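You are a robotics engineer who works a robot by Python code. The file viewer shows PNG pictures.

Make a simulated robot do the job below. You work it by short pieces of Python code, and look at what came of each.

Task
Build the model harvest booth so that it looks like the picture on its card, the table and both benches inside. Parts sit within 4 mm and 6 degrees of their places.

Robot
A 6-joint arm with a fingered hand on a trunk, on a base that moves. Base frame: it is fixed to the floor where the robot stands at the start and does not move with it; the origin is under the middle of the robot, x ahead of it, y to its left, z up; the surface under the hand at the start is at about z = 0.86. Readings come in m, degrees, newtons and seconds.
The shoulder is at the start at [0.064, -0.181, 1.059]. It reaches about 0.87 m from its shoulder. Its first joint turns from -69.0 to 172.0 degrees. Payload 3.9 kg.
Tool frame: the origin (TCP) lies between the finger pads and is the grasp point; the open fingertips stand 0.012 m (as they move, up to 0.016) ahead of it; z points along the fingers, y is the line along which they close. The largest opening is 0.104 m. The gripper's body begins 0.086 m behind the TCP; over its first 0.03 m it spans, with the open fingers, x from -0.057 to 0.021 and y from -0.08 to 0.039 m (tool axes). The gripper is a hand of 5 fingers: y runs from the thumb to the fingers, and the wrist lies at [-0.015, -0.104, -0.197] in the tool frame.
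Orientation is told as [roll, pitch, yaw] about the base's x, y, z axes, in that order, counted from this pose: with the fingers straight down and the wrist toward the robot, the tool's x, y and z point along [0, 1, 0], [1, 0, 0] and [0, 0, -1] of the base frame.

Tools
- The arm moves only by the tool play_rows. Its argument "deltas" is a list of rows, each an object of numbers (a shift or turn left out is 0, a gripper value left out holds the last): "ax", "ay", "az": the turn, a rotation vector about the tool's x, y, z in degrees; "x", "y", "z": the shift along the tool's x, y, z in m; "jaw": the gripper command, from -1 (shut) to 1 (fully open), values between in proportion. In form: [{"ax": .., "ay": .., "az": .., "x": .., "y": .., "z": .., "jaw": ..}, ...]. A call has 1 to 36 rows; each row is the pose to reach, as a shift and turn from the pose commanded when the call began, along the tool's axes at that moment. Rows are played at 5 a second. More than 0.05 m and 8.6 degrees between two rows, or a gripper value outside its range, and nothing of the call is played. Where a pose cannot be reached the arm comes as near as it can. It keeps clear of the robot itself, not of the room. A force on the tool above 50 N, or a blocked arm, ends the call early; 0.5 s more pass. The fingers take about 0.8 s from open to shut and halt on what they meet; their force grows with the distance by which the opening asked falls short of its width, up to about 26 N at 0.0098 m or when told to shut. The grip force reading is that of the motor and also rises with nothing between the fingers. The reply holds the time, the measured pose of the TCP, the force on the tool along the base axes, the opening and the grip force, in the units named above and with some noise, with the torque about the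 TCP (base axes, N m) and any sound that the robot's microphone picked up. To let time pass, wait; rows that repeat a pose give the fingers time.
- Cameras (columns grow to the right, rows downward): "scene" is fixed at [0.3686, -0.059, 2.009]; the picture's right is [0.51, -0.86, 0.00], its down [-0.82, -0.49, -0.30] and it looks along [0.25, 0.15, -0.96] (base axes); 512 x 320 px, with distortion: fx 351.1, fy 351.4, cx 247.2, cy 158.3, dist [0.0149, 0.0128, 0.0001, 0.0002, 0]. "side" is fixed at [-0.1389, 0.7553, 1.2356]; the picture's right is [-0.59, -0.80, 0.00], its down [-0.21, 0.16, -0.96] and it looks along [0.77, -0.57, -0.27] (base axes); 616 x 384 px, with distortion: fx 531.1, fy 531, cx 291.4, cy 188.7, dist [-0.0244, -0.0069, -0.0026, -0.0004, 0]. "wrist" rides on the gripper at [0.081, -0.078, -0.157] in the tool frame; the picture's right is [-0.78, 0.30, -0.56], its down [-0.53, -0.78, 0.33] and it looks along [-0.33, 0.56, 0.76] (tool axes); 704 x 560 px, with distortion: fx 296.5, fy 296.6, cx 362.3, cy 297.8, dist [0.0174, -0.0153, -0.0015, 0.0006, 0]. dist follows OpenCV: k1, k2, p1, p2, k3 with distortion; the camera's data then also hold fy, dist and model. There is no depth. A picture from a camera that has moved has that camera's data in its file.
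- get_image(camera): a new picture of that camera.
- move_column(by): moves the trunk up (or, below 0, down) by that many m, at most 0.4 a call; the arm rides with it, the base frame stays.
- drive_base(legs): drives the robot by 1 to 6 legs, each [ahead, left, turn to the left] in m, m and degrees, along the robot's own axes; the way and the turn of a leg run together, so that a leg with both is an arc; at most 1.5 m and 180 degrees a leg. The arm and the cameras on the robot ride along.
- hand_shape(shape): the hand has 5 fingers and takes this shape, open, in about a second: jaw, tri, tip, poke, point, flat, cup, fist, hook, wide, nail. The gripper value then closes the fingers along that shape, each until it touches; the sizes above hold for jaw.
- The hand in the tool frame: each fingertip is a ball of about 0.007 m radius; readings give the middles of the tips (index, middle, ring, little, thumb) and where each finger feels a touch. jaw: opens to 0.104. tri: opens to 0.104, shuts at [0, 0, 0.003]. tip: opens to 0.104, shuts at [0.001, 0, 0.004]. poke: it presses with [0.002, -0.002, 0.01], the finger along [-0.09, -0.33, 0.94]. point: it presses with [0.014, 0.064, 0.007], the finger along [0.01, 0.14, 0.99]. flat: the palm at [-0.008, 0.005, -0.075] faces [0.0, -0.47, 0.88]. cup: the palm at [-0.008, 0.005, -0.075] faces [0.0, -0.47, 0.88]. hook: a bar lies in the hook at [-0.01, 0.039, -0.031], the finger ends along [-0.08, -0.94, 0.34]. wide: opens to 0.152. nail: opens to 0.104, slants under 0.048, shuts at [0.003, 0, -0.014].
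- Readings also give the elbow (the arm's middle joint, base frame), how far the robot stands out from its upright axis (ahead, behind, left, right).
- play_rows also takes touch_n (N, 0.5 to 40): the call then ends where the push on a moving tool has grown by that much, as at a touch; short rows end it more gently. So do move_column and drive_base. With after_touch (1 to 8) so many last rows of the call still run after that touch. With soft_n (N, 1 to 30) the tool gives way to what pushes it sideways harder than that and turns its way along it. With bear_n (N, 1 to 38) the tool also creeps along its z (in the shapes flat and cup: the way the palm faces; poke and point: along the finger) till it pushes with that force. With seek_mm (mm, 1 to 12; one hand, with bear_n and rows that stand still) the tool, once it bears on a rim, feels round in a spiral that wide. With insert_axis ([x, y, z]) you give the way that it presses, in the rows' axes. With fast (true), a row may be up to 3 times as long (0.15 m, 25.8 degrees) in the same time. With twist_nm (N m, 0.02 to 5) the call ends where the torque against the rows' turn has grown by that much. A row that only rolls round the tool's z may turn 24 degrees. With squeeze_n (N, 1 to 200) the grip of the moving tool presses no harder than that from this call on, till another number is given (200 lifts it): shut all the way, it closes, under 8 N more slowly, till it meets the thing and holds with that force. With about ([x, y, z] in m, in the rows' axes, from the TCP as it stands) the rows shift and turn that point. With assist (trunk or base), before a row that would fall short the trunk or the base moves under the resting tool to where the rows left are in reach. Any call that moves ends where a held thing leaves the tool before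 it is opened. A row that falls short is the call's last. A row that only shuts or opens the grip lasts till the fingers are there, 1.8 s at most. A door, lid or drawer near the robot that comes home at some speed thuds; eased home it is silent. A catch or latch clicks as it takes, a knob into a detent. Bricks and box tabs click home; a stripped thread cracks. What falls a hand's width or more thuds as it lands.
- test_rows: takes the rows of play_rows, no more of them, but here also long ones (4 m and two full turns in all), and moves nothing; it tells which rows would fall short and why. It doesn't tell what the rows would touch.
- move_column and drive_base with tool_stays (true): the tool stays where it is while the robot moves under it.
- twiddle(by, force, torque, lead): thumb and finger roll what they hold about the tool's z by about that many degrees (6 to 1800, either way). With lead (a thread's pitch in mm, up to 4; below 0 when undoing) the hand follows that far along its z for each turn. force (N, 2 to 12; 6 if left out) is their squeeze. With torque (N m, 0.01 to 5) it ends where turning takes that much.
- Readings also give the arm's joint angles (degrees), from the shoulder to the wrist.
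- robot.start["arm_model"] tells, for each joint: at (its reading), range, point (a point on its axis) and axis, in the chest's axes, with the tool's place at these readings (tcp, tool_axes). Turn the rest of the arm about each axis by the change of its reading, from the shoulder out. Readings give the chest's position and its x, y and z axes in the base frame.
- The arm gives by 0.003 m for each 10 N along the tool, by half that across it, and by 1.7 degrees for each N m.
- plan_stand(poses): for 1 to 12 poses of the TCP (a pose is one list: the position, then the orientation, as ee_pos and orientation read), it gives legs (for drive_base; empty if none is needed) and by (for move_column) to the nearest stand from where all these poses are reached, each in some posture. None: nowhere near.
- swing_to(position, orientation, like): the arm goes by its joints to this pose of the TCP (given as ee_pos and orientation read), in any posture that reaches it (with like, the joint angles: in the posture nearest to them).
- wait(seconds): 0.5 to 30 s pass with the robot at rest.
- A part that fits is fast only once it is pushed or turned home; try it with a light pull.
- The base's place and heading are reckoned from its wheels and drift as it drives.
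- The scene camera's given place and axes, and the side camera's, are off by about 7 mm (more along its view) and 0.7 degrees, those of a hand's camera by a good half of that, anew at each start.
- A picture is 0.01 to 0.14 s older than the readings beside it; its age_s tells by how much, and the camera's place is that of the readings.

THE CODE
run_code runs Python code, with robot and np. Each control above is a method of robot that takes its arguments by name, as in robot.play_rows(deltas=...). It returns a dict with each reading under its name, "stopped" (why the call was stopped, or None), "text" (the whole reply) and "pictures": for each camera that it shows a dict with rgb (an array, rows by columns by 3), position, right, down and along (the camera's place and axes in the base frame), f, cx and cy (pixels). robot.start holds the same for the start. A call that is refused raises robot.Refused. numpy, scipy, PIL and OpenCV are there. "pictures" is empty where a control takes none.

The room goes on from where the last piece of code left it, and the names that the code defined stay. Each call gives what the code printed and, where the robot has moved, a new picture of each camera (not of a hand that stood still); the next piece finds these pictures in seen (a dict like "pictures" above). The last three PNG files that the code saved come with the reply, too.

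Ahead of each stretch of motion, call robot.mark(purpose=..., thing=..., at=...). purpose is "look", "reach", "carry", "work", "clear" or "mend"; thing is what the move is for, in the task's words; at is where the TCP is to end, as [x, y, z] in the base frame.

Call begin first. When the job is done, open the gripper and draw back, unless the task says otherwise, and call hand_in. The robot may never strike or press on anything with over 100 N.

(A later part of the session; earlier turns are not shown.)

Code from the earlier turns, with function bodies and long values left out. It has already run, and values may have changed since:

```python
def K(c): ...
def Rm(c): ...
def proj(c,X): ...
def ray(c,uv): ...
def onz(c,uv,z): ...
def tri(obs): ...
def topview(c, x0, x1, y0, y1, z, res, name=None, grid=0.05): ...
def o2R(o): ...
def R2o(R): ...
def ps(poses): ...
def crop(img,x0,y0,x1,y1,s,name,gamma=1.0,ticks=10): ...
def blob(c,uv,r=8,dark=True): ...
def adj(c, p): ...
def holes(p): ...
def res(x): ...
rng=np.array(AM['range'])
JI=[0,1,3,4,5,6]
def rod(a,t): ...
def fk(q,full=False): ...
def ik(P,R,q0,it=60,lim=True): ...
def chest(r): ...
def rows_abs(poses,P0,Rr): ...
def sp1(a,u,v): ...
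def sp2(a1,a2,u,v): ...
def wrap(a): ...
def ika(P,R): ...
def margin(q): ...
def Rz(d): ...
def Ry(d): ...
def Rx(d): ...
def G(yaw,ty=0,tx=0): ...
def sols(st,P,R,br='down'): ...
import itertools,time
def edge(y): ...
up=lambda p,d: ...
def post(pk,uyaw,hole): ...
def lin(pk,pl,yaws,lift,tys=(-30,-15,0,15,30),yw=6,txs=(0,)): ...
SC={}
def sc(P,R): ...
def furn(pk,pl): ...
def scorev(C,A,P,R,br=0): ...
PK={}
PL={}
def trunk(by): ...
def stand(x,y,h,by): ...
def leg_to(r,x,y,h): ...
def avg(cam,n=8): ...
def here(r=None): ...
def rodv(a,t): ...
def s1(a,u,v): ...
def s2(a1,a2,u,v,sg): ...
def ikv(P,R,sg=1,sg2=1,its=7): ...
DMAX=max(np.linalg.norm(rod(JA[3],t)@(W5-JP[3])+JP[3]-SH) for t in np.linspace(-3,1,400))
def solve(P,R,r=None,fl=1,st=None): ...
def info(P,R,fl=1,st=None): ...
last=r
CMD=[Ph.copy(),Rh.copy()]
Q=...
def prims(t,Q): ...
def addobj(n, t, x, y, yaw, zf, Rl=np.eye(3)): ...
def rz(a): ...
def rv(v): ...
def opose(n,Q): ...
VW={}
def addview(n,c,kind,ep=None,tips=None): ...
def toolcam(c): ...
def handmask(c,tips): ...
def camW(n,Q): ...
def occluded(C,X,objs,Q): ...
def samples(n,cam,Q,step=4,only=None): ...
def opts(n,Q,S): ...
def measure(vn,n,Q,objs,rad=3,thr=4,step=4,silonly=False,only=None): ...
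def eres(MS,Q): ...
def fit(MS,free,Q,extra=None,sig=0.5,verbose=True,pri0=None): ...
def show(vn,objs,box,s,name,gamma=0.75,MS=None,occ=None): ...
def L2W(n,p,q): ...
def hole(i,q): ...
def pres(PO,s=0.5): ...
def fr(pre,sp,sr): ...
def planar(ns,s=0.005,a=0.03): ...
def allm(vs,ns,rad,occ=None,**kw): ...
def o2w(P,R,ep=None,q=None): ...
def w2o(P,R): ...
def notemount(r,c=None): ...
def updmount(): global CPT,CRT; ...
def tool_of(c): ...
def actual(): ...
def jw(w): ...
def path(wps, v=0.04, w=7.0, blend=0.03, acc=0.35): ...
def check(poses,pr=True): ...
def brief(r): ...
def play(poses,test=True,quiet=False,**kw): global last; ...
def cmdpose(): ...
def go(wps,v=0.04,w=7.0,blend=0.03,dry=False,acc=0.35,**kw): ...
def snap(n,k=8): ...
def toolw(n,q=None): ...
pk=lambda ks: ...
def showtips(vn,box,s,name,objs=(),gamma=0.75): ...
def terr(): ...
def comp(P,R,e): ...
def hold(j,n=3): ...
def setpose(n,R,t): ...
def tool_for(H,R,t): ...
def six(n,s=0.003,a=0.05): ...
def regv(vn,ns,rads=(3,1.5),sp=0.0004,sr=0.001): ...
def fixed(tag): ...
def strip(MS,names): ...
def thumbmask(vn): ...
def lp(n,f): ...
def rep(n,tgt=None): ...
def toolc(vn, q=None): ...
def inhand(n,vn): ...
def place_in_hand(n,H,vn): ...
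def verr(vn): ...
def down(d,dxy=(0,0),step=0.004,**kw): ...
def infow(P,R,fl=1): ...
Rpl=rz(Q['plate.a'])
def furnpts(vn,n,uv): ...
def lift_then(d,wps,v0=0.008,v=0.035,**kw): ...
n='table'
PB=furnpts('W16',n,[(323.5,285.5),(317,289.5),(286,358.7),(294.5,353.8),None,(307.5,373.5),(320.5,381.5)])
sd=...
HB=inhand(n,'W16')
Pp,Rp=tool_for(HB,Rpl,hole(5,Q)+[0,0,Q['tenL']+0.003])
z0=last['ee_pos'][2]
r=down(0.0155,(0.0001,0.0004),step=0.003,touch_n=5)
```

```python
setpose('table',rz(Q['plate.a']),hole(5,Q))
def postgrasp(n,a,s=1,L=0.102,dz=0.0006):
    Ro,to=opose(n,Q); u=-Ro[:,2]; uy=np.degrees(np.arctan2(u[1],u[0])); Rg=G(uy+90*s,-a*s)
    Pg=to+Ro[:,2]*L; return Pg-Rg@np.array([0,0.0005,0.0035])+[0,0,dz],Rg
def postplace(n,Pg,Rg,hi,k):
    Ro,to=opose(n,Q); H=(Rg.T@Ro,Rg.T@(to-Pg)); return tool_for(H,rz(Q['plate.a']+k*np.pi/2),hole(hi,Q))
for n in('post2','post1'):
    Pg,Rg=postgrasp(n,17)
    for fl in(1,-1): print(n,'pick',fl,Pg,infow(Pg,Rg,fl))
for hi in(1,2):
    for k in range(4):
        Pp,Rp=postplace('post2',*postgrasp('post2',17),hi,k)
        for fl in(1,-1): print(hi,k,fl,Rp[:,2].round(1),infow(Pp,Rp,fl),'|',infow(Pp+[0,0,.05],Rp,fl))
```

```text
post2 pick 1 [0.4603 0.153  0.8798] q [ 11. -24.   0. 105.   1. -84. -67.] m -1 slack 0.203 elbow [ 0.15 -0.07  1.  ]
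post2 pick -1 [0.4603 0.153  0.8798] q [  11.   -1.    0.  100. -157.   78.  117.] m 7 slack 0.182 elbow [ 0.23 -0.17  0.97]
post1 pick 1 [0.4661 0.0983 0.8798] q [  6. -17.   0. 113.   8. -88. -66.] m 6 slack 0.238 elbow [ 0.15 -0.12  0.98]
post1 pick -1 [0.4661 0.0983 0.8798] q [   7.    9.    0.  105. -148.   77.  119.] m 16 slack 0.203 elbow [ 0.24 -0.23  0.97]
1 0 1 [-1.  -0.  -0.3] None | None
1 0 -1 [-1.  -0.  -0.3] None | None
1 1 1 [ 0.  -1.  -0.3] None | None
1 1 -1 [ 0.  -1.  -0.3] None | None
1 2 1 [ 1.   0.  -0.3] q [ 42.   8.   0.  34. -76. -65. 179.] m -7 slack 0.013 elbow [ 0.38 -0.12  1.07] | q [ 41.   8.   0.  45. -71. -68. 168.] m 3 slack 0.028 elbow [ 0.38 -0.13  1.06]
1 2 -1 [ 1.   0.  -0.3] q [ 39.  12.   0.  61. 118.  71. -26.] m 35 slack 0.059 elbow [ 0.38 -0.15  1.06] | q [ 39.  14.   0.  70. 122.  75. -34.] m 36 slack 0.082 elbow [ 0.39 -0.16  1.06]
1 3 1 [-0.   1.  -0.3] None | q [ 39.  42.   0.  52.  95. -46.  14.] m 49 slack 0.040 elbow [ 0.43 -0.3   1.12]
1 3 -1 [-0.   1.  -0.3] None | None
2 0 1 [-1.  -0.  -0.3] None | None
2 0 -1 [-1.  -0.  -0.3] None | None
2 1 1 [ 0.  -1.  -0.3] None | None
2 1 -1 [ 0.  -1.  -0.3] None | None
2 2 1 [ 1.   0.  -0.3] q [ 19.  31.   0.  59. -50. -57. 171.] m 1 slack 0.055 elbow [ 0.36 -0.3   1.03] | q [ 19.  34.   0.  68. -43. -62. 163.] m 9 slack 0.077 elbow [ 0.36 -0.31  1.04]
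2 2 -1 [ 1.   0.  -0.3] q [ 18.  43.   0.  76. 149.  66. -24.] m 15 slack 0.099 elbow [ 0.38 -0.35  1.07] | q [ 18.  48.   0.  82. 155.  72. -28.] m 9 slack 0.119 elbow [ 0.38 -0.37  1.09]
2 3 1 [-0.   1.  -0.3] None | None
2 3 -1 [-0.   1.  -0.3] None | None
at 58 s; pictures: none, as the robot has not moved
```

```python
def scorev(C,A,P,R,fl=1):
    Pl=np.einsum('nji,nj->ni',A,np.asarray(P)-C); Rl=np.transpose(A,(0,2,1))@R
    q,ok,el,d=ikv(Pl,Rl,1,fl)
    m=np.minimum((q-rng[:,0])[:,JI].min(1),(rng[:,1]-q)[:,JI].min(1))
    m=np.minimum(m,(DMAX-d)*500); m=np.minimum(m,np.abs(q[:,1]-90)-5); m=np.minimum(m,np.abs(q[:,5])-8)
    e=C+np.einsum('nij,nj->ni',A,el)
    clr=np.hypot(np.maximum(e[:,2]-0.88,0),np.maximum(edge(e[:,1])-e[:,0],0))-0.07
    return np.where(ok,np.minimum(m,clr*500),-99)
grid=np.array([(edge(y)-0.30,y,h,by) for y in np.arange(-0.33,0.43,0.03) for h in np.arange(0,81,5) for by in (0.10,0.16,0.22)])
CA=[stand(*g) for g in grid]; GC=np.array([c for c,a in CA]); GA=np.array([a for c,a in CA]); cache={}
def sc(P,R,fl):
    k=(tuple(np.round(P,4)),tuple(np.round(R,4).ravel()),fl)
    if k not in cache: cache[k]=scorev(GC,GA,P,R,fl)
    return cache[k]
U_=lambda d:np.array([0,0,d]); T={}
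def posttask(n,his,ss):
    L=[]
    for s in ss:
        Pg,Rg=postgrasp(n,17,s)
        for hi in his:
            for k in range(4):
                Pp,Rp=postplace(n,Pg,Rg,hi,k)
                for f1 in(1,-1):
                    for f2 in(1,-1): L.append(((s,hi,k,f1,f2),[(Pg,Rg,f1),(Pg+U_(.08),Rg,f1)],[(Pp,Rp,f2),(Pp+U_(.05),Rp,f2)]))
    return L
T['post1']=posttask('post1',[2],[1]); T['post2']=posttask('post2',[1],[1]); T['postB']=posttask('postB',[3],[1]); T['postA']=posttask('postA',[0],[-1])
def lin(pk,pl,yaws,lift,tys,yw=6,txs=(0,)):
    return [((yl,ty,tx,f),[(np.array(pk),G(yw,ty),f),(pk+U_(.05),G(yw,ty),f)],[(np.array(pl),G(yl,ty,tx),f),(pl+U_(lift),G(yl,ty,tx),f)]) for yl in yaws for ty in tys for tx in txs for f in(1,-1)]
T['blue']=lin((0.766,0.403,0.97),(0.853,-0.189,0.982),(2,),0.14,(-10,0,10,20))
T['yelN']=lin((0.736,0.134,0.97),(0.777,-0.307,0.982),(92,-88),0.14,(-25,-10,0,10,25))
T['yelF']=lin((0.792,0.14,0.97),(0.769,-0.077,0.982),(92,-88),0.14,(-25,-10,0,10,25))
T['beam1']=lin((0.521,0.324,0.875),(0.853,-0.189,1.007),(2,),0.04,(-10,0,10))
T['beam2']=lin((0.489,0.332,0.875),(0.693,-0.195,1.007),(2,),0.04,(-10,0,10))
for i,(pk_,yy) in enumerate([((0.413,0.345),-0.1),((0.442,0.30),-0.13),((0.555,0.335),-0.16),((0.587,0.37),-0.19),((0.628,0.40),-0.22),((0.713,0.19),-0.25),((0.77,0.175),-0.28)]):
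    T['pole%d'%(i+1)]=lin((*pk_,0.872),(0.773,yy,1.016),(92,-88),0.04,(-10,0,10),txs=(-25,0,25))
def evalT():
    for n,L in T.items():
        PK[n]=np.array([np.min([sc(*p) for p in a],0) for _,a,b in L]); PL[n]=np.array([np.min([sc(*p) for p in b],0) for _,a,b in L])
        SC[n]=np.minimum(PK[n],PL[n]); b=SC[n].max(0); i=b.argmax(); m=grid[:,3]==0.22; j=np.where(m)[0][b[m].argmax()]
        print(n,'both',round(b[i],1),grid[i].round(2),L[SC[n][:,i].argmax()][0],(b>5).sum(),'| .22:',round(b[j],1),grid[j].round(2),L[SC[n][:,j].argmax()][0])
t=time.time(); evalT(); print(time.time()-t)
N=list(T); M=np.array([SC[n].max(0) for n in N]); cnt=(M>5).sum(0); print(N)
for i in np.argsort(-cnt)[:10]: print(grid[i].round(2),cnt[i],M[:,i].round(0).astype(int))
print('post1+2')
for i in np.argsort(-M[:2].min(0))[:6]: print(grid[i].round(2),M[:,i].round(0).astype(int),T['post1'][SC['post1'][:,i].argmax()][0],T['post2'][SC['post2'][:,i].argmax()][0])
```

```text
post1 both 18.2 [ 0.04 -0.   20.    0.22] (1, 2, 2, -1, -1) 81 | .22: 18.2 [ 0.04 -0.   20.    0.22] (1, 2, 2, -1, -1)
post2 both 27.0 [ 0.03  0.06 30.    0.22] (1, 1, 2, -1, -1) 210 | .22: 27.0 [ 0.03  0.06 30.    0.22] (1, 1, 2, -1, -1)
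postB both 8.6 [ 0.01  0.27 25.    0.22] (1, 3, 2, -1, 1) 1 | .22: 8.6 [ 0.01  0.27 25.    0.22] (1, 3, 2, -1, 1)
postA both 30.7 [ 0.01  0.33 35.    0.22] (-1, 0, 1, 1, 1) 121 | .22: 30.7 [ 0.01  0.33 35.    0.22] (-1, 0, 1, 1, 1)
blue both 12.2 [ 0.03  0.06 40.    0.1 ] (2, 20, 0, 1) 12 | .22: 6.3 [ 0.03  0.09 45.    0.22] (2, 20, 0, 1)
yelN both 23.2 [ 0.02  0.18 30.    0.16] (-88, 25, 0, 1) 184 | .22: 22.9 [ 0.03  0.12 30.    0.22] (-88, 25, 0, 1)
yelF both 21.3 [ 0.01  0.36 30.    0.16] (-88, 25, 0, 1) 327 | .22: 21.1 [ 0.01  0.33 35.    0.22] (-88, 25, 0, 1)
beam1 both 11.6 [ 0.05 -0.12 50.    0.22] (2, 10, 0, -1) 40 | .22: 11.6 [ 0.05 -0.12 50.    0.22] (2, 10, 0, -1)
beam2 both 8.6 [ 0.01  0.33 25.    0.16] (2, 10, 0, 1) 7 | .22: 6.2 [ 0.01  0.3  25.    0.22] (2, 10, 0, 1)
pole1 both 12.8 [ 0.06 -0.21 70.    0.22] (92, 0, 25, -1) 59 | .22: 12.8 [ 0.06 -0.21 70.    0.22] (92, 0, 25, -1)
pole2 both 13.0 [ 0.06 -0.21 65.    0.22] (92, 0, 25, -1) 97 | .22: 13.0 [ 0.06 -0.21 65.    0.22] (92, 0, 25, -1)
pole3 both 19.4 [ 0.02  0.24 40.    0.22] (-88, 10, 0, 1) 150 | .22: 19.4 [ 0.02  0.24 40.    0.22] (-88, 10, 0, 1)
pole4 both 19.0 [ 0.02  0.21 40.    0.22] (-88, 10, 0, 1) 117 | .22: 19.0 [ 0.02  0.21 40.    0.22] (-88, 10, 0, 1)
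pole5 both 16.9 [ 0.02  0.18 40.    0.22] (-88, 10, 0, 1) 75 | .22: 16.9 [ 0.02  0.18 40.    0.22] (-88, 10, 0, 1)
pole6 both 18.7 [ 0.02  0.18 40.    0.22] (-88, 10, 0, 1) 191 | .22: 18.7 [ 0.02  0.18 40.    0.22] (-88, 10, 0, 1)
pole7 both 20.5 [ 0.03  0.15 40.    0.22] (-88, 10, 0, 1) 133 | .22: 20.5 [ 0.03  0.15 40.    0.22] (-88, 10, 0, 1)
22.399324893951416
['post1', 'post2', 'postB', 'postA', 'blue', 'yelN', 'yelF', 'beam1', 'beam2', 'pole1', 'pole2', 'pole3', 'pole4', 'pole5', 'pole6', 'pole7']
[ 0.02  0.18 45.    0.22] 11 [-99 -99 -99  19   3   5   6   8 -99   7   7  14  14  16  17  14]
[ 0.03  0.12 45.    0.22] 11 [-99 -99 -99   8   6   3  11   9 -99   8  10   8  10  12  12  15]
[ 0.03  0.09 45.    0.22] 11 [-99   6 -99   1   6  10  11   5 -99   4   8  10   8   9  11  13]
[ 0.03  0.09 40.    0.16] 10 [-99  11 -99   5  11   7   5   3 -99 -13   6   8   9   8   8  11]
[ 0.03  0.15 45.    0.16] 9 [-99 -99 -99  10   9 -99   5   7 -99   0   2   7   9   9   9  14]
[ 0.03  0.06 45.    0.22] 9 [-99  10 -99 -99 -99   6  14   3 -99  -1   7  13  11   8   9  11]
[ 0.03  0.12 45.    0.16] 9 [-99 -99 -99   9   8   5   5   5 -99  -4   3   6   6   8   5  10]
[ 0.03  0.15 45.    0.22] 9 [-99 -99 -99  15   5 -99  12   9 -99   7   4  11  13  13  15  19]
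[ 0.03  0.09 40.    0.22] 9 [-99  13 -99 -99 -99  11  13   1 -99  -4   5   8   7  10  14  16]
[ 0.03  0.06 40.    0.22] 9 [ -7  17 -99 -99 -99   8  13   0 -99  -8   5  11   9   8  16  13]
post1+2
[ 0.04  0.03 20.    0.22] [ 16  14 -99 -99 -99  19   6 -99 -15 -34 -24  -5  -3 -99   8 -99] (1, 2, 2, -1, -1) (1, 1, 2, -1, -1)
[ 0.03  0.06 20.    0.22] [ 14  19 -99 -99 -99  18   9 -99 -13 -33 -22  -3  -1 -99   5 -99] (1, 2, 2, -1, -1) (1, 1, 2, -1, -1)
[ 0.04 -0.   25.    0.22] [ 13  12 -99 -99 -99  15  10  -9 -12 -28 -21  -2   0 -99   9 -99] (1, 2, 2, -1, -1) (1, 1, 2, -1, -1)
[ 0.03  0.09 20.    0.22] [ 12  20 -99 -99 -99  15  11 -99 -10 -31 -18   0   1   2   3 -99] (1, 2, 2, -1, -1) (1, 1, 2, -1, -1)
[ 0.03  0.06 15.    0.22] [ 12  13 -99 -99 -99  11 -99 -99 -18 -39 -28  -7  -5 -99 -14 -99] (1, 2, 2, -1, -1) (1, 1, 2, -1, -1)
[ 0.03  0.09 20.    0.16] [ 13  11 -99 -99 -99  20  10 -18 -18 -52 -32  -4  -2   1  11   9] (1, 2, 2, -1, 1) (1, 1, 2, -1, 1)
at 58 s; pictures: none, as the robot has not moved
```

```python
def tr(wps,**kw):
    ps_=go(wps,dry=True,**kw); t=robot.test_rows(deltas=rows_abs(ps_[:36],*CMD)); print(t['text'].split('\n')[0]); return ps_
p0,R_=o2w(*CMD); Pg,Rg=postgrasp('post1',17)
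_=tr([(p0+U_(0.07),R_),(Pg+U_(0.09),Rg),(Pg,Rg)])
Pg2,Rg2=postgrasp('post2',17)
_=tr([(p0+U_(0.07),R_),(Pg2+U_(0.09),Rg2),(Pg2,Rg2)])
for L in(0.09,0.075):
    Pg,Rg=postgrasp('post1',17,L=L); _=tr([(p0+U_(0.07),R_),(Pg+U_(0.09),Rg),(Pg,Rg)])
```

```text
rows 17 margin 4 slack 0.028 elbow z 0.980 max dq 14 err 0.0000 end q [  6. -17.   0. 113.   8. -88. -66.]
would fall short: row 13, 14, 15, 16, 17 (row 13: the arm would meet the robot's body; short by 0.012 m and 0.0 degrees; another posture of the arm reaches the last pose; with assist the robot looks for a place from which the rows are in reach)
rows 18 margin -4 slack 0.028 elbow z 0.989 max dq 13 err 0.0000 end q [ 11. -24.   0. 105.   1. -84. -67.]
would fall short: row 13, 14, 15, 16, 17, 18 (row 13: the arm would meet the robot's body; short by 0.01 m and 0.0 degrees; another posture of the arm reaches the last pose; with assist the robot looks for a place from which the rows are in reach)
rows 17 margin 6 slack 0.028 elbow z 0.978 max dq 14 err 0.0000 end q [  8. -15.   0. 112.  10. -87. -65.]
would fall short: row 13, 14, 15, 16, 17 (row 13: the arm would meet the robot's body; short by 0.006 m and 0.0 degrees; another posture of the arm reaches the last pose; with assist the robot looks for a place from which the rows are in reach)
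rows 17 margin 9 slack 0.028 elbow z 0.978 max dq 13 err 0.0000 end q [ 10. -12.   0. 109.  12. -87. -63.]
would fall short: row 14, 15, 16, 17 (row 14: the arm would meet the robot's body; short by 0.025 m and 1.0 degrees; another posture of the arm reaches the last pose; with assist the robot looks for a place from which the rows are in reach)
at 58 s; pictures: scene, wrist, side
```

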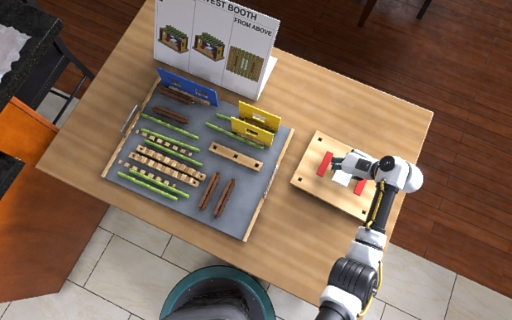

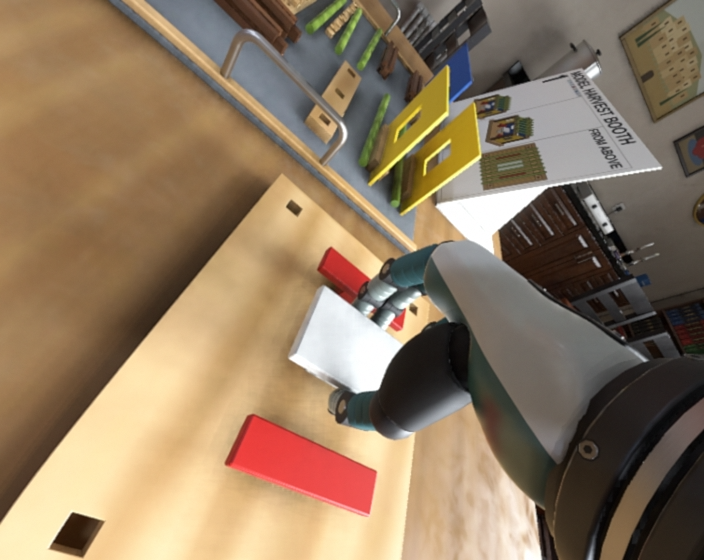

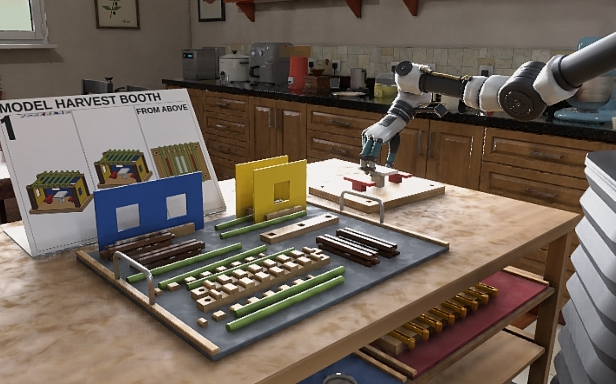

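```python
import re
def fkw(q):
    c,A=here(); p,r=fk(q); return c+A@p,A@r
qc=np.array(last['joint angles'],float); SELF=[]
for q1_,q4_ in ((-5,100),(5,100),(15,100),(25,100),(35,100),(45,90),(55,70),(20,125),(35,125),(50,110)):
    qs=np.array([q1_,35,0,q4_,40,-80,-60.]); qe=qs.copy(); qe[1]=-22
    QS=[qc+(qs-qc)*t for t in np.linspace(0,1,7)[1:]]+[qs+(qe-qs)*t for t in np.linspace(0,1,30)[1:]]
    t=robot.test_rows(deltas=rows_abs([fkw(q) for q in QS],*CMD))['text'].split('\n')[0]
    m=re.search(r'\(row (\d+): ([^;]*)',t)
    if m:
        q=QS[int(m.group(1))-1]; pp=fk(q,True)[2]; print(q1_,q4_,m.group(2),q.round(0),'elbow',pp[2].round(3),'r',np.hypot(*pp[2][:2]).round(3),'wrist',pp[4].round(2)); SELF.append(q)
    else: print(q1_,q4_,t)
```

```text
-5 100 the arm would meet the robot's body [ -5.  -0.   0. 100.  40. -80. -60.] elbow [ 0.04  -0.177 -0.331] r 0.181 wrist [ 0.35 -0.22 -0.37]
5 100 the arm would meet the robot's body [  5.  -4.   0. 100.  40. -80. -60.] elbow [ 0.097 -0.154 -0.325] r 0.182 wrist [ 0.41 -0.2  -0.32]
15 100 the arm would meet the robot's body [ 15. -10.   0. 100.  40. -80. -60.] elbow [ 0.152 -0.12  -0.305] r 0.194 wrist [ 0.46 -0.16 -0.25]
25 100 the arm would meet the robot's body [ 25. -12.   0. 100.  40. -80. -60.] elbow [ 0.202 -0.109 -0.279] r 0.23 wrist [ 0.49 -0.15 -0.17]
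35 100 the arm would meet the robot's body [ 35. -16.   0. 100.  40. -80. -60.] elbow [ 0.245 -0.087 -0.242] r 0.26 wrist [ 0.52 -0.13 -0.09]
45 90 the arm would meet the robot's body [ 45. -18.   0.  90.  40. -80. -60.] elbow [ 0.282 -0.076 -0.2  ] r 0.292 wrist [ 0.55 -0.1  -0.04]
55 70 the arm would meet the robot's body [ 55. -20.   0.  70.  40. -80. -60.] elbow [ 0.31  -0.065 -0.152] r 0.317 wrist [ 0.6  -0.05 -0.04]
20 125 the arm would meet the robot's body [ 20. -10.   0. 125.  40. -80. -60.] elbow [ 0.178 -0.12  -0.294] r 0.215 wrist [ 0.41 -0.19 -0.1 ]
35 125 the arm would meet the robot's body [ 35. -14.   0. 125.  40. -80. -60.] elbow [ 0.247 -0.098 -0.244] r 0.266 wrist [ 0.42 -0.17  0.  ]
50 110 the arm would meet the robot's body [ 50. -20.   0. 110.  40. -80. -60.] elbow [ 0.296 -0.065 -0.176] r 0.303 wrist [ 0.48 -0.12  0.07]
at 58 s; pictures: scene, wrist, side
```

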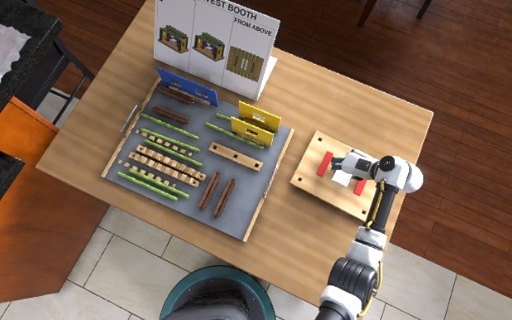

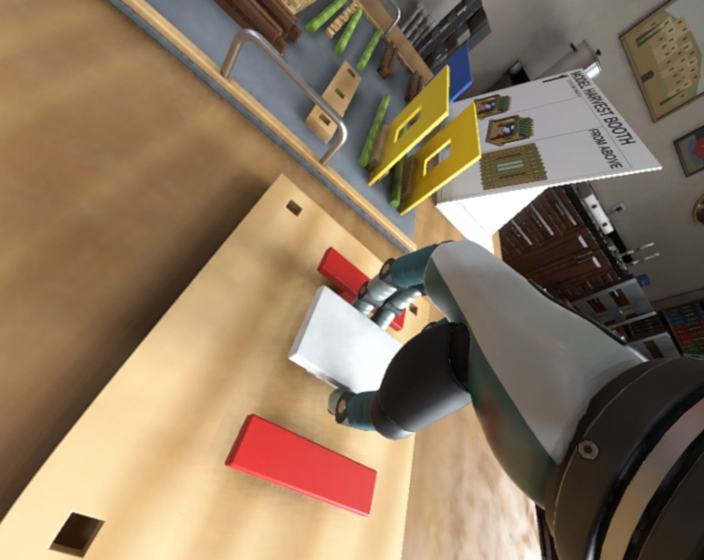

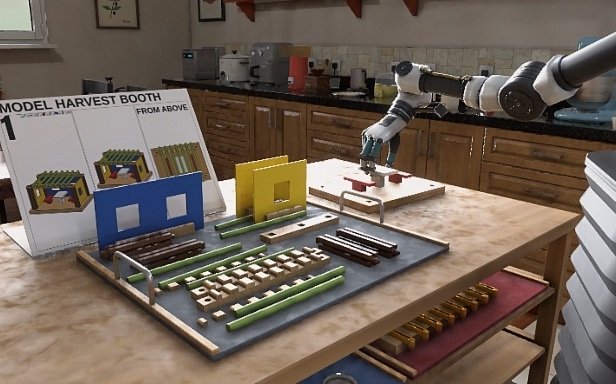

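```python
q2min=lambda q1:np.interp(q1,[-30,-5,5,15,25,35,45,55,80],[8,2,-2,-7,-10,-13,-16,-18,-21])
def margin(q): return min(np.min((q-rng[:,0])[JI]),np.min((rng[:,1]-q)[JI]),q[1]-q2min(q[0]))
_sv=scorev
def scorev(C,A,P,R,fl=1):
    Pl=np.einsum('nji,nj->ni',A,np.asarray(P)-C); Rl=np.transpose(A,(0,2,1))@R
    q,ok,el,d=ikv(Pl,Rl,1,fl)
    m=np.minimum((q-rng[:,0])[:,JI].min(1),(rng[:,1]-q)[:,JI].min(1)); m=np.minimum(m,q[:,1]-q2min(q[:,0]))
    m=np.minimum(m,(DMAX-d)*500); m=np.minimum(m,np.abs(q[:,1]-90)-5); m=np.minimum(m,np.abs(q[:,5])-8)
    e=C+np.einsum('nij,nj->ni',A,el)
    clr=np.hypot(np.maximum(e[:,2]-0.88,0),np.maximum(edge(e[:,1])-e[:,0],0))-0.07
    return np.where(ok,np.minimum(m,clr*500),-99)
cache={}; evalT()
N=list(T); M=np.array([SC[n].max(0) for n in N]); cnt=(M>4).sum(0); print(N)
for i in np.argsort(-cnt)[:8]: print(grid[i].round(2),cnt[i],M[:,i].round(0).astype(int))
print('post1+2')
for i in np.argsort(-M[:2].min(0))[:6]: print(grid[i].round(2),M[:,i].round(0).astype(int),T['post1'][SC['post1'][:,i].argmax()][0],T['post2'][SC['post2'][:,i].argmax()][0])
```

```text
post1 both 14.8 [ 0.02  0.18 20.    0.1 ] (1, 2, 2, -1, 1) 64 | .22: 13.6 [ 0.03  0.06 20.    0.22] (1, 2, 2, -1, -1)
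post2 both 23.7 [ 0.03  0.09 30.    0.22] (1, 1, 2, -1, -1) 173 | .22: 23.7 [ 0.03  0.09 30.    0.22] (1, 1, 2, -1, -1)
postB both 5.7 [ 0.01  0.27 25.    0.22] (1, 3, 2, -1, 1) 1 | .22: 5.7 [ 0.01  0.27 25.    0.22] (1, 3, 2, -1, 1)
postA both 29.7 [-0.    0.42 30.    0.22] (-1, 0, 1, 1, 1) 118 | .22: 29.7 [-0.    0.42 30.    0.22] (-1, 0, 1, 1, 1)
blue both 12.2 [ 0.03  0.06 40.    0.1 ] (2, 20, 0, 1) 12 | .22: 6.3 [ 0.03  0.09 45.    0.22] (2, 20, 0, 1)
yelN both 23.2 [ 0.02  0.18 30.    0.16] (-88, 25, 0, 1) 163 | .22: 22.9 [ 0.03  0.12 30.    0.22] (-88, 25, 0, 1)
yelF both 21.3 [ 0.01  0.36 30.    0.16] (-88, 25, 0, 1) 325 | .22: 21.1 [ 0.01  0.33 35.    0.22] (-88, 25, 0, 1)
beam1 both 7.5 [ 0.06 -0.18 55.    0.22] (2, 10, 0, -1) 9 | .22: 7.5 [ 0.06 -0.18 55.    0.22] (2, 10, 0, -1)
beam2 both -0.7 [ 0.01  0.3  25.    0.22] (2, -10, 0, -1) 0 | .22: -0.7 [ 0.01  0.3  25.    0.22] (2, -10, 0, -1)
pole1 both 9.2 [ 0.07 -0.3  70.    0.1 ] (92, 10, 0, -1) 18 | .22: 8.7 [ 0.06 -0.24 70.    0.22] (92, 10, 0, -1)
pole2 both 11.6 [ 0.07 -0.33 70.    0.1 ] (92, 10, 0, -1) 33 | .22: 11.1 [ 0.06 -0.24 70.    0.22] (92, 0, 25, -1)
pole3 both 13.7 [ 0.02  0.24 50.    0.22] (-88, 10, -25, 1) 87 | .22: 13.7 [ 0.02  0.24 50.    0.22] (-88, 10, -25, 1)
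pole4 both 11.7 [ 0.02  0.21 50.    0.22] (-88, 10, -25, 1) 68 | .22: 11.7 [ 0.02  0.21 50.    0.22] (-88, 10, -25, 1)
pole5 both 12.6 [ 0.02  0.18 50.    0.22] (-88, 0, -25, 1) 54 | .22: 12.6 [ 0.02  0.18 50.    0.22] (-88, 0, -25, 1)
pole6 both 18.7 [ 0.02  0.18 40.    0.22] (-88, 10, 0, 1) 178 | .22: 18.7 [ 0.02  0.18 40.    0.22] (-88, 10, 0, 1)
pole7 both 20.5 [ 0.03  0.15 40.    0.22] (-88, 10, 0, 1) 131 | .22: 20.5 [ 0.03  0.15 40.    0.22] (-88, 10, 0, 1)
['post1', 'post2', 'postB', 'postA', 'blue', 'yelN', 'yelF', 'beam1', 'beam2', 'pole1', 'pole2', 'pole3', 'pole4', 'pole5', 'pole6', 'pole7']
[ 0.03  0.09 40.    0.16] 9 [-99  11 -99   5  11   7   5   1 -99 -33 -11   2   5   6   8  11]
[ 0.03  0.09 45.    0.22] 9 [-99   6 -99   1   6  10  11   2 -99 -18  -3   7   7   5  11  13]
[ 0.04  0.03 45.    0.22] 8 [  1  15 -99 -99 -99   4  17  -3 -99 -23 -12   5   8  10   7   9]
[ 0.03  0.09 40.    0.22] 8 [-99  13 -99 -99 -99  11  13  -4 -99 -26 -10   5   6   7  14  16]
[ 0.03  0.06 45.    0.22] 8 [-99  10 -99 -99 -99   6  14  -4 -99 -21  -8   7   9   8   9  11]
[ 0.03  0.15 45.    0.22] 8 [-99 -99 -99  15   5 -99  12  -8 -99  -8   1   6   8   8  15  19]
[ 0.03  0.12 40.    0.22] 8 [-99   9 -99   1 -99  16  11  -1 -99 -22  -5   4   7   7  16  17]
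[ 0.03  0.12 45.    0.22] 8 [-99 -99 -99   8   6   3  11   2 -99 -13  -4   7   5   7  12  15]
post1+2
[ 0.03  0.09 20.    0.22] [ 12  12 -99 -99 -99  15  11 -99 -27 -56 -41 -12  -8  -2   3 -99] (1, 2, 2, -1, -1) (1, 1, 2, -1, -1)
[ 0.03  0.09 20.    0.16] [ 13  11 -99 -99 -99  20  10 -30 -33 -76 -55 -15 -10  -4   6   9] (1, 2, 2, -1, 1) (1, 1, 2, -1, 1)
[ 0.03  0.12 20.    0.16] [ 10  15 -99 -99 -99  22  11 -99 -29 -84 -47 -12  -8  -3   8   6] (1, 2, 2, -1, 1) (1, 1, 2, -1, -1)
[ 0.03  0.12 25.    0.16] [ 10  17 -99 -99 -99  20  11 -23 -21 -66 -36  -5  -3   2  13  12] (1, 2, 2, -1, 1) (1, 1, 2, -1, -1)
[ 0.03  0.09 25.    0.16] [ 12  10 -99 -99 -99  16   7 -21 -26 -67 -43  -9  -5   0  10  16] (1, 2, 2, -1, 1) (1, 1, 2, -1, 1)
[ 0.04  0.03 25.    0.16] [  9   9 -99 -99 -99  11   6 -21 -31 -56 -51 -14  -8  -2   5  12] (1, 2, 2, -1, 1) (1, 1, 2, -1, 1)
at 58 s; pictures: none, as the robot has not moved
```

```python
def posttask(n,his,ss,As=(17,),ff=((1,-1),(-1,1),(1,1)),L=0.1):
    out=[]
    for s in ss:
      for a in As:
        Pg,Rg=postgrasp(n,a,s,L)
        for hi in his:
            for k in range(4):
                Pp,Rp=postplace(n,Pg,Rg,hi,k)
                if Rp[0,2]<-0.5: continue
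                for f1,f2 in ff: out.append(((s,a,hi,k,f1,f2),[(Pg,Rg,f1),(Pg+U_(.08),Rg,f1)],[(Pp,Rp,f2),(Pp+U_(.04),Rp,f2)]))
    return out
T0=T; T={}
for n in('post1','post2'):
    for hi in(0,1,2,3): T[n+'_%d'%hi]=posttask(n,[hi],[1],(17,25))
for hi in(0,1,2,3): T['postB_%d'%hi]=posttask('postB',[hi],[1],(17,25))
evalT()
for a,b in(('post1_2','post2_1'),('post1_1','post2_2')):
    m=np.minimum(SC[a].max(0),SC[b].max(0))
    for i in np.argsort(-m)[:4]: print(a,b,grid[i].round(2),m[i].round(0),T[a][SC[a][:,i].argmax()][0],T[b][SC[b][:,i].argmax()][0])
```

```text
post1_0 both 29.5 [0.01 0.36 5.   0.22] (1, 25, 0, 2, -1, 1) 218 | .22: 29.5 [0.01 0.36 5.   0.22] (1, 25, 0, 2, -1, 1)
post1_1 both 20.6 [ 0.03  0.15 20.    0.16] (1, 25, 1, 2, -1, 1) 171 | .22: 19.5 [ 0.05 -0.12 50.    0.22] (1, 17, 1, 3, -1, 1)
post1_2 both 19.8 [ 0.03  0.06 20.    0.16] (1, 25, 2, 2, -1, 1) 79 | .22: 14.7 [ 0.04  0.03 30.    0.22] (1, 25, 2, 2, -1, 1)
post1_3 both 32.2 [ 0.02  0.24 10.    0.16] (1, 25, 3, 2, -1, 1) 125 | .22: 26.7 [ 0.02  0.21 10.    0.22] (1, 25, 3, 2, -1, 1)
post2_0 both 32.8 [0.01 0.36 5.   0.16] (1, 25, 0, 2, -1, 1) 201 | .22: 30.8 [ 0.01  0.33 10.    0.22] (1, 25, 0, 2, -1, 1)
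post2_1 both 20.6 [ 0.03  0.15 20.    0.16] (1, 25, 1, 2, -1, 1) 159 | .22: 15.6 [ 0.05 -0.09 50.    0.22] (1, 17, 1, 3, -1, 1)
post2_2 both 19.2 [ 0.02  0.18 25.    0.1 ] (1, 17, 2, 2, -1, 1) 55 | .22: 13.8 [ 0.03  0.06 30.    0.22] (1, 25, 2, 2, -1, 1)
post2_3 both 28.6 [ 0.01  0.27 10.    0.16] (1, 25, 3, 2, -1, 1) 93 | .22: 21.9 [ 0.02  0.24 10.    0.22] (1, 25, 3, 2, -1, 1)
postB_0 both 5.0 [ 0.02  0.18 30.    0.16] (1, 17, 0, 2, -1, 1) 0 | .22: 4.9 [ 0.01  0.36 30.    0.22] (1, 17, 0, 2, 1, 1)
postB_1 both 10.6 [ 0.03  0.12 45.    0.1 ] (1, 25, 1, 2, -1, 1) 34 | .22: 10.6 [ 0.01  0.36 50.    0.22] (1, 17, 1, 2, 1, 1)
postB_2 both 6.7 [ 0.02  0.21 35.    0.16] (1, 25, 2, 2, -1, 1) 3 | .22: 4.9 [ 0.03  0.15 50.    0.22] (1, 17, 2, 2, -1, 1)
postB_3 both 5.8 [ 0.01  0.27 25.    0.22] (1, 17, 3, 2, -1, 1) 1 | .22: 5.8 [ 0.01  0.27 25.    0.22] (1, 17, 3, 2, -1, 1)
post1_2 post2_1 [ 0.03  0.12 25.    0.16] 18.0 (1, 25, 2, 2, -1, 1) (1, 25, 1, 2, -1, 1)
post1_2 post2_1 [ 0.03  0.09 30.    0.16] 16.0 (1, 25, 2, 2, -1, 1) (1, 25, 1, 2, -1, 1)
post1_2 post2_1 [ 0.03  0.09 25.    0.16] 15.0 (1, 25, 2, 2, -1, 1) (1, 25, 1, 2, -1, 1)
post1_2 post2_1 [ 0.03  0.09 20.    0.16] 14.0 (1, 25, 2, 2, -1, 1) (1, 25, 1, 2, -1, 1)
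post1_1 post2_2 [ 0.03  0.12 25.    0.16] 18.0 (1, 25, 1, 2, -1, 1) (1, 25, 2, 2, -1, 1)
post1_1 post2_2 [ 0.03  0.09 30.    0.16] 16.0 (1, 25, 1, 2, -1, 1) (1, 25, 2, 2, -1, 1)
post1_1 post2_2 [ 0.03  0.09 25.    0.16] 15.0 (1, 25, 1, 2, -1, 1) (1, 25, 2, 2, -1, 1)
post1_1 post2_2 [ 0.03  0.09 20.    0.16] 14.0 (1, 25, 1, 2, -1, 1) (1, 25, 2, 2, -1, 1)
at 58 s; pictures: none, as the robot has not moved
```

```python
def triv(obs): return tri([(camW(v,Q),uv) for v,uv in obs])
cTR=triv([('D0',(187,88.5)),('W2',(360.5,200))]); cBR=triv([('D0',(226,210)),('S0',(256.5,100))]); cBL=triv([('D0',(34,258)),('S0',(153.5,59))]); print(cTR,cBR,cBL)
# poles from their end points
zc=lambda Q:Q['zt']+Q['oR']
ends={'pole1':[(117.5,172.5),(176.5,199)],'pole2':[(128.7,169.3),(188,196.3)],'pole3':[(144,139.7),(202,165)],'pole4':[(140.5,128.5),(199.5,150)],'pole5':[(140.3,113.5),(198,137.3)],'pole6':[(205,122.3),(263,146.7)],'pole7':[(216,113.5),(274.5,134.5)]}
Q['oR']=0.0055
for n,e in ends.items():
    a,b=onz(camW('S0',Q),e,0.871); m=(a+b)/2; d=a-b; addobj(n,'pole',m[0],m[1],np.degrees(np.arctan2(-d[0],d[1])),zc); print(n,m,np.linalg.norm(d))
PO_=list(ends)
for rad in(4,2.5,1.5):
    M_=allm(['W2','W3','W4','W5','W9','W10','W14','W15','S0','D0'],PO_,rad,occ=PO_+['beam1','beam2','yelN','yelF'],step=4)
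    sd=fit(M_,{**planar(PO_),'oR':.001,'oL':.002},Q)
pk(['oR','oL'])
for n in PO_: print(n,round(Q[n+'.x'],4),round(Q[n+'.y'],4),round(np.degrees(Q[n+'.a']),2))
show('W14',PO_,(110,0,470,300),3,'a.png'); show('W11',PO_+['yelN','yelF'],(280,0,520,260),4,'b.png')
crop(VW['W14']['c']['rgb'],370,140,530,280,8,'c.png',0.55)
```

```text
(array([1.0192, 0.2013, 1.122 ]), [0.00254317339588563, 0.0025431733958856716]) (array([0.874 , 0.1889, 0.8581]), [0.0015334250984638585, 0.0015334250984638093]) (array([0.8253, 0.604 , 0.8595]), [0.0005895683649195397, 0.0005895683649196628])
pole1 [0.4152 0.3472 0.871 ] 0.2205328000446228
pole2 [0.4423 0.3205 0.871 ] 0.22239871508496423
pole3 [0.5552 0.3373 0.871 ] 0.2216085241118979
pole4 [0.5895 0.3722 0.871 ] 0.22171688681350774
pole5 [0.6307 0.4033 0.871 ] 0.22423904642220624
pole6 [0.7158 0.1909 0.871 ] 0.2210922321532126
pole7 [0.7693 0.1767 0.871 ] 0.21949784095128186
n 3378 med|e| 0.166 extra rms None
n 3355 med|e| 0.16 extra rms None
n 3272 med|e| 0.153 extra rms None
{'oR': 0.0058, 'oL': 0.1095}
pole1 0.4157 0.346 6.11
pole2 0.4427 0.3195 6.11
pole3 0.5547 0.3358 6.16
pole4 0.5884 0.3693 9.37
pole5 0.63 0.4012 6.26
pole6 0.7144 0.1879 6.76
pole7 0.7684 0.1755 9.76
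at 58 s; pictures: a.png, b.png, c.png
```

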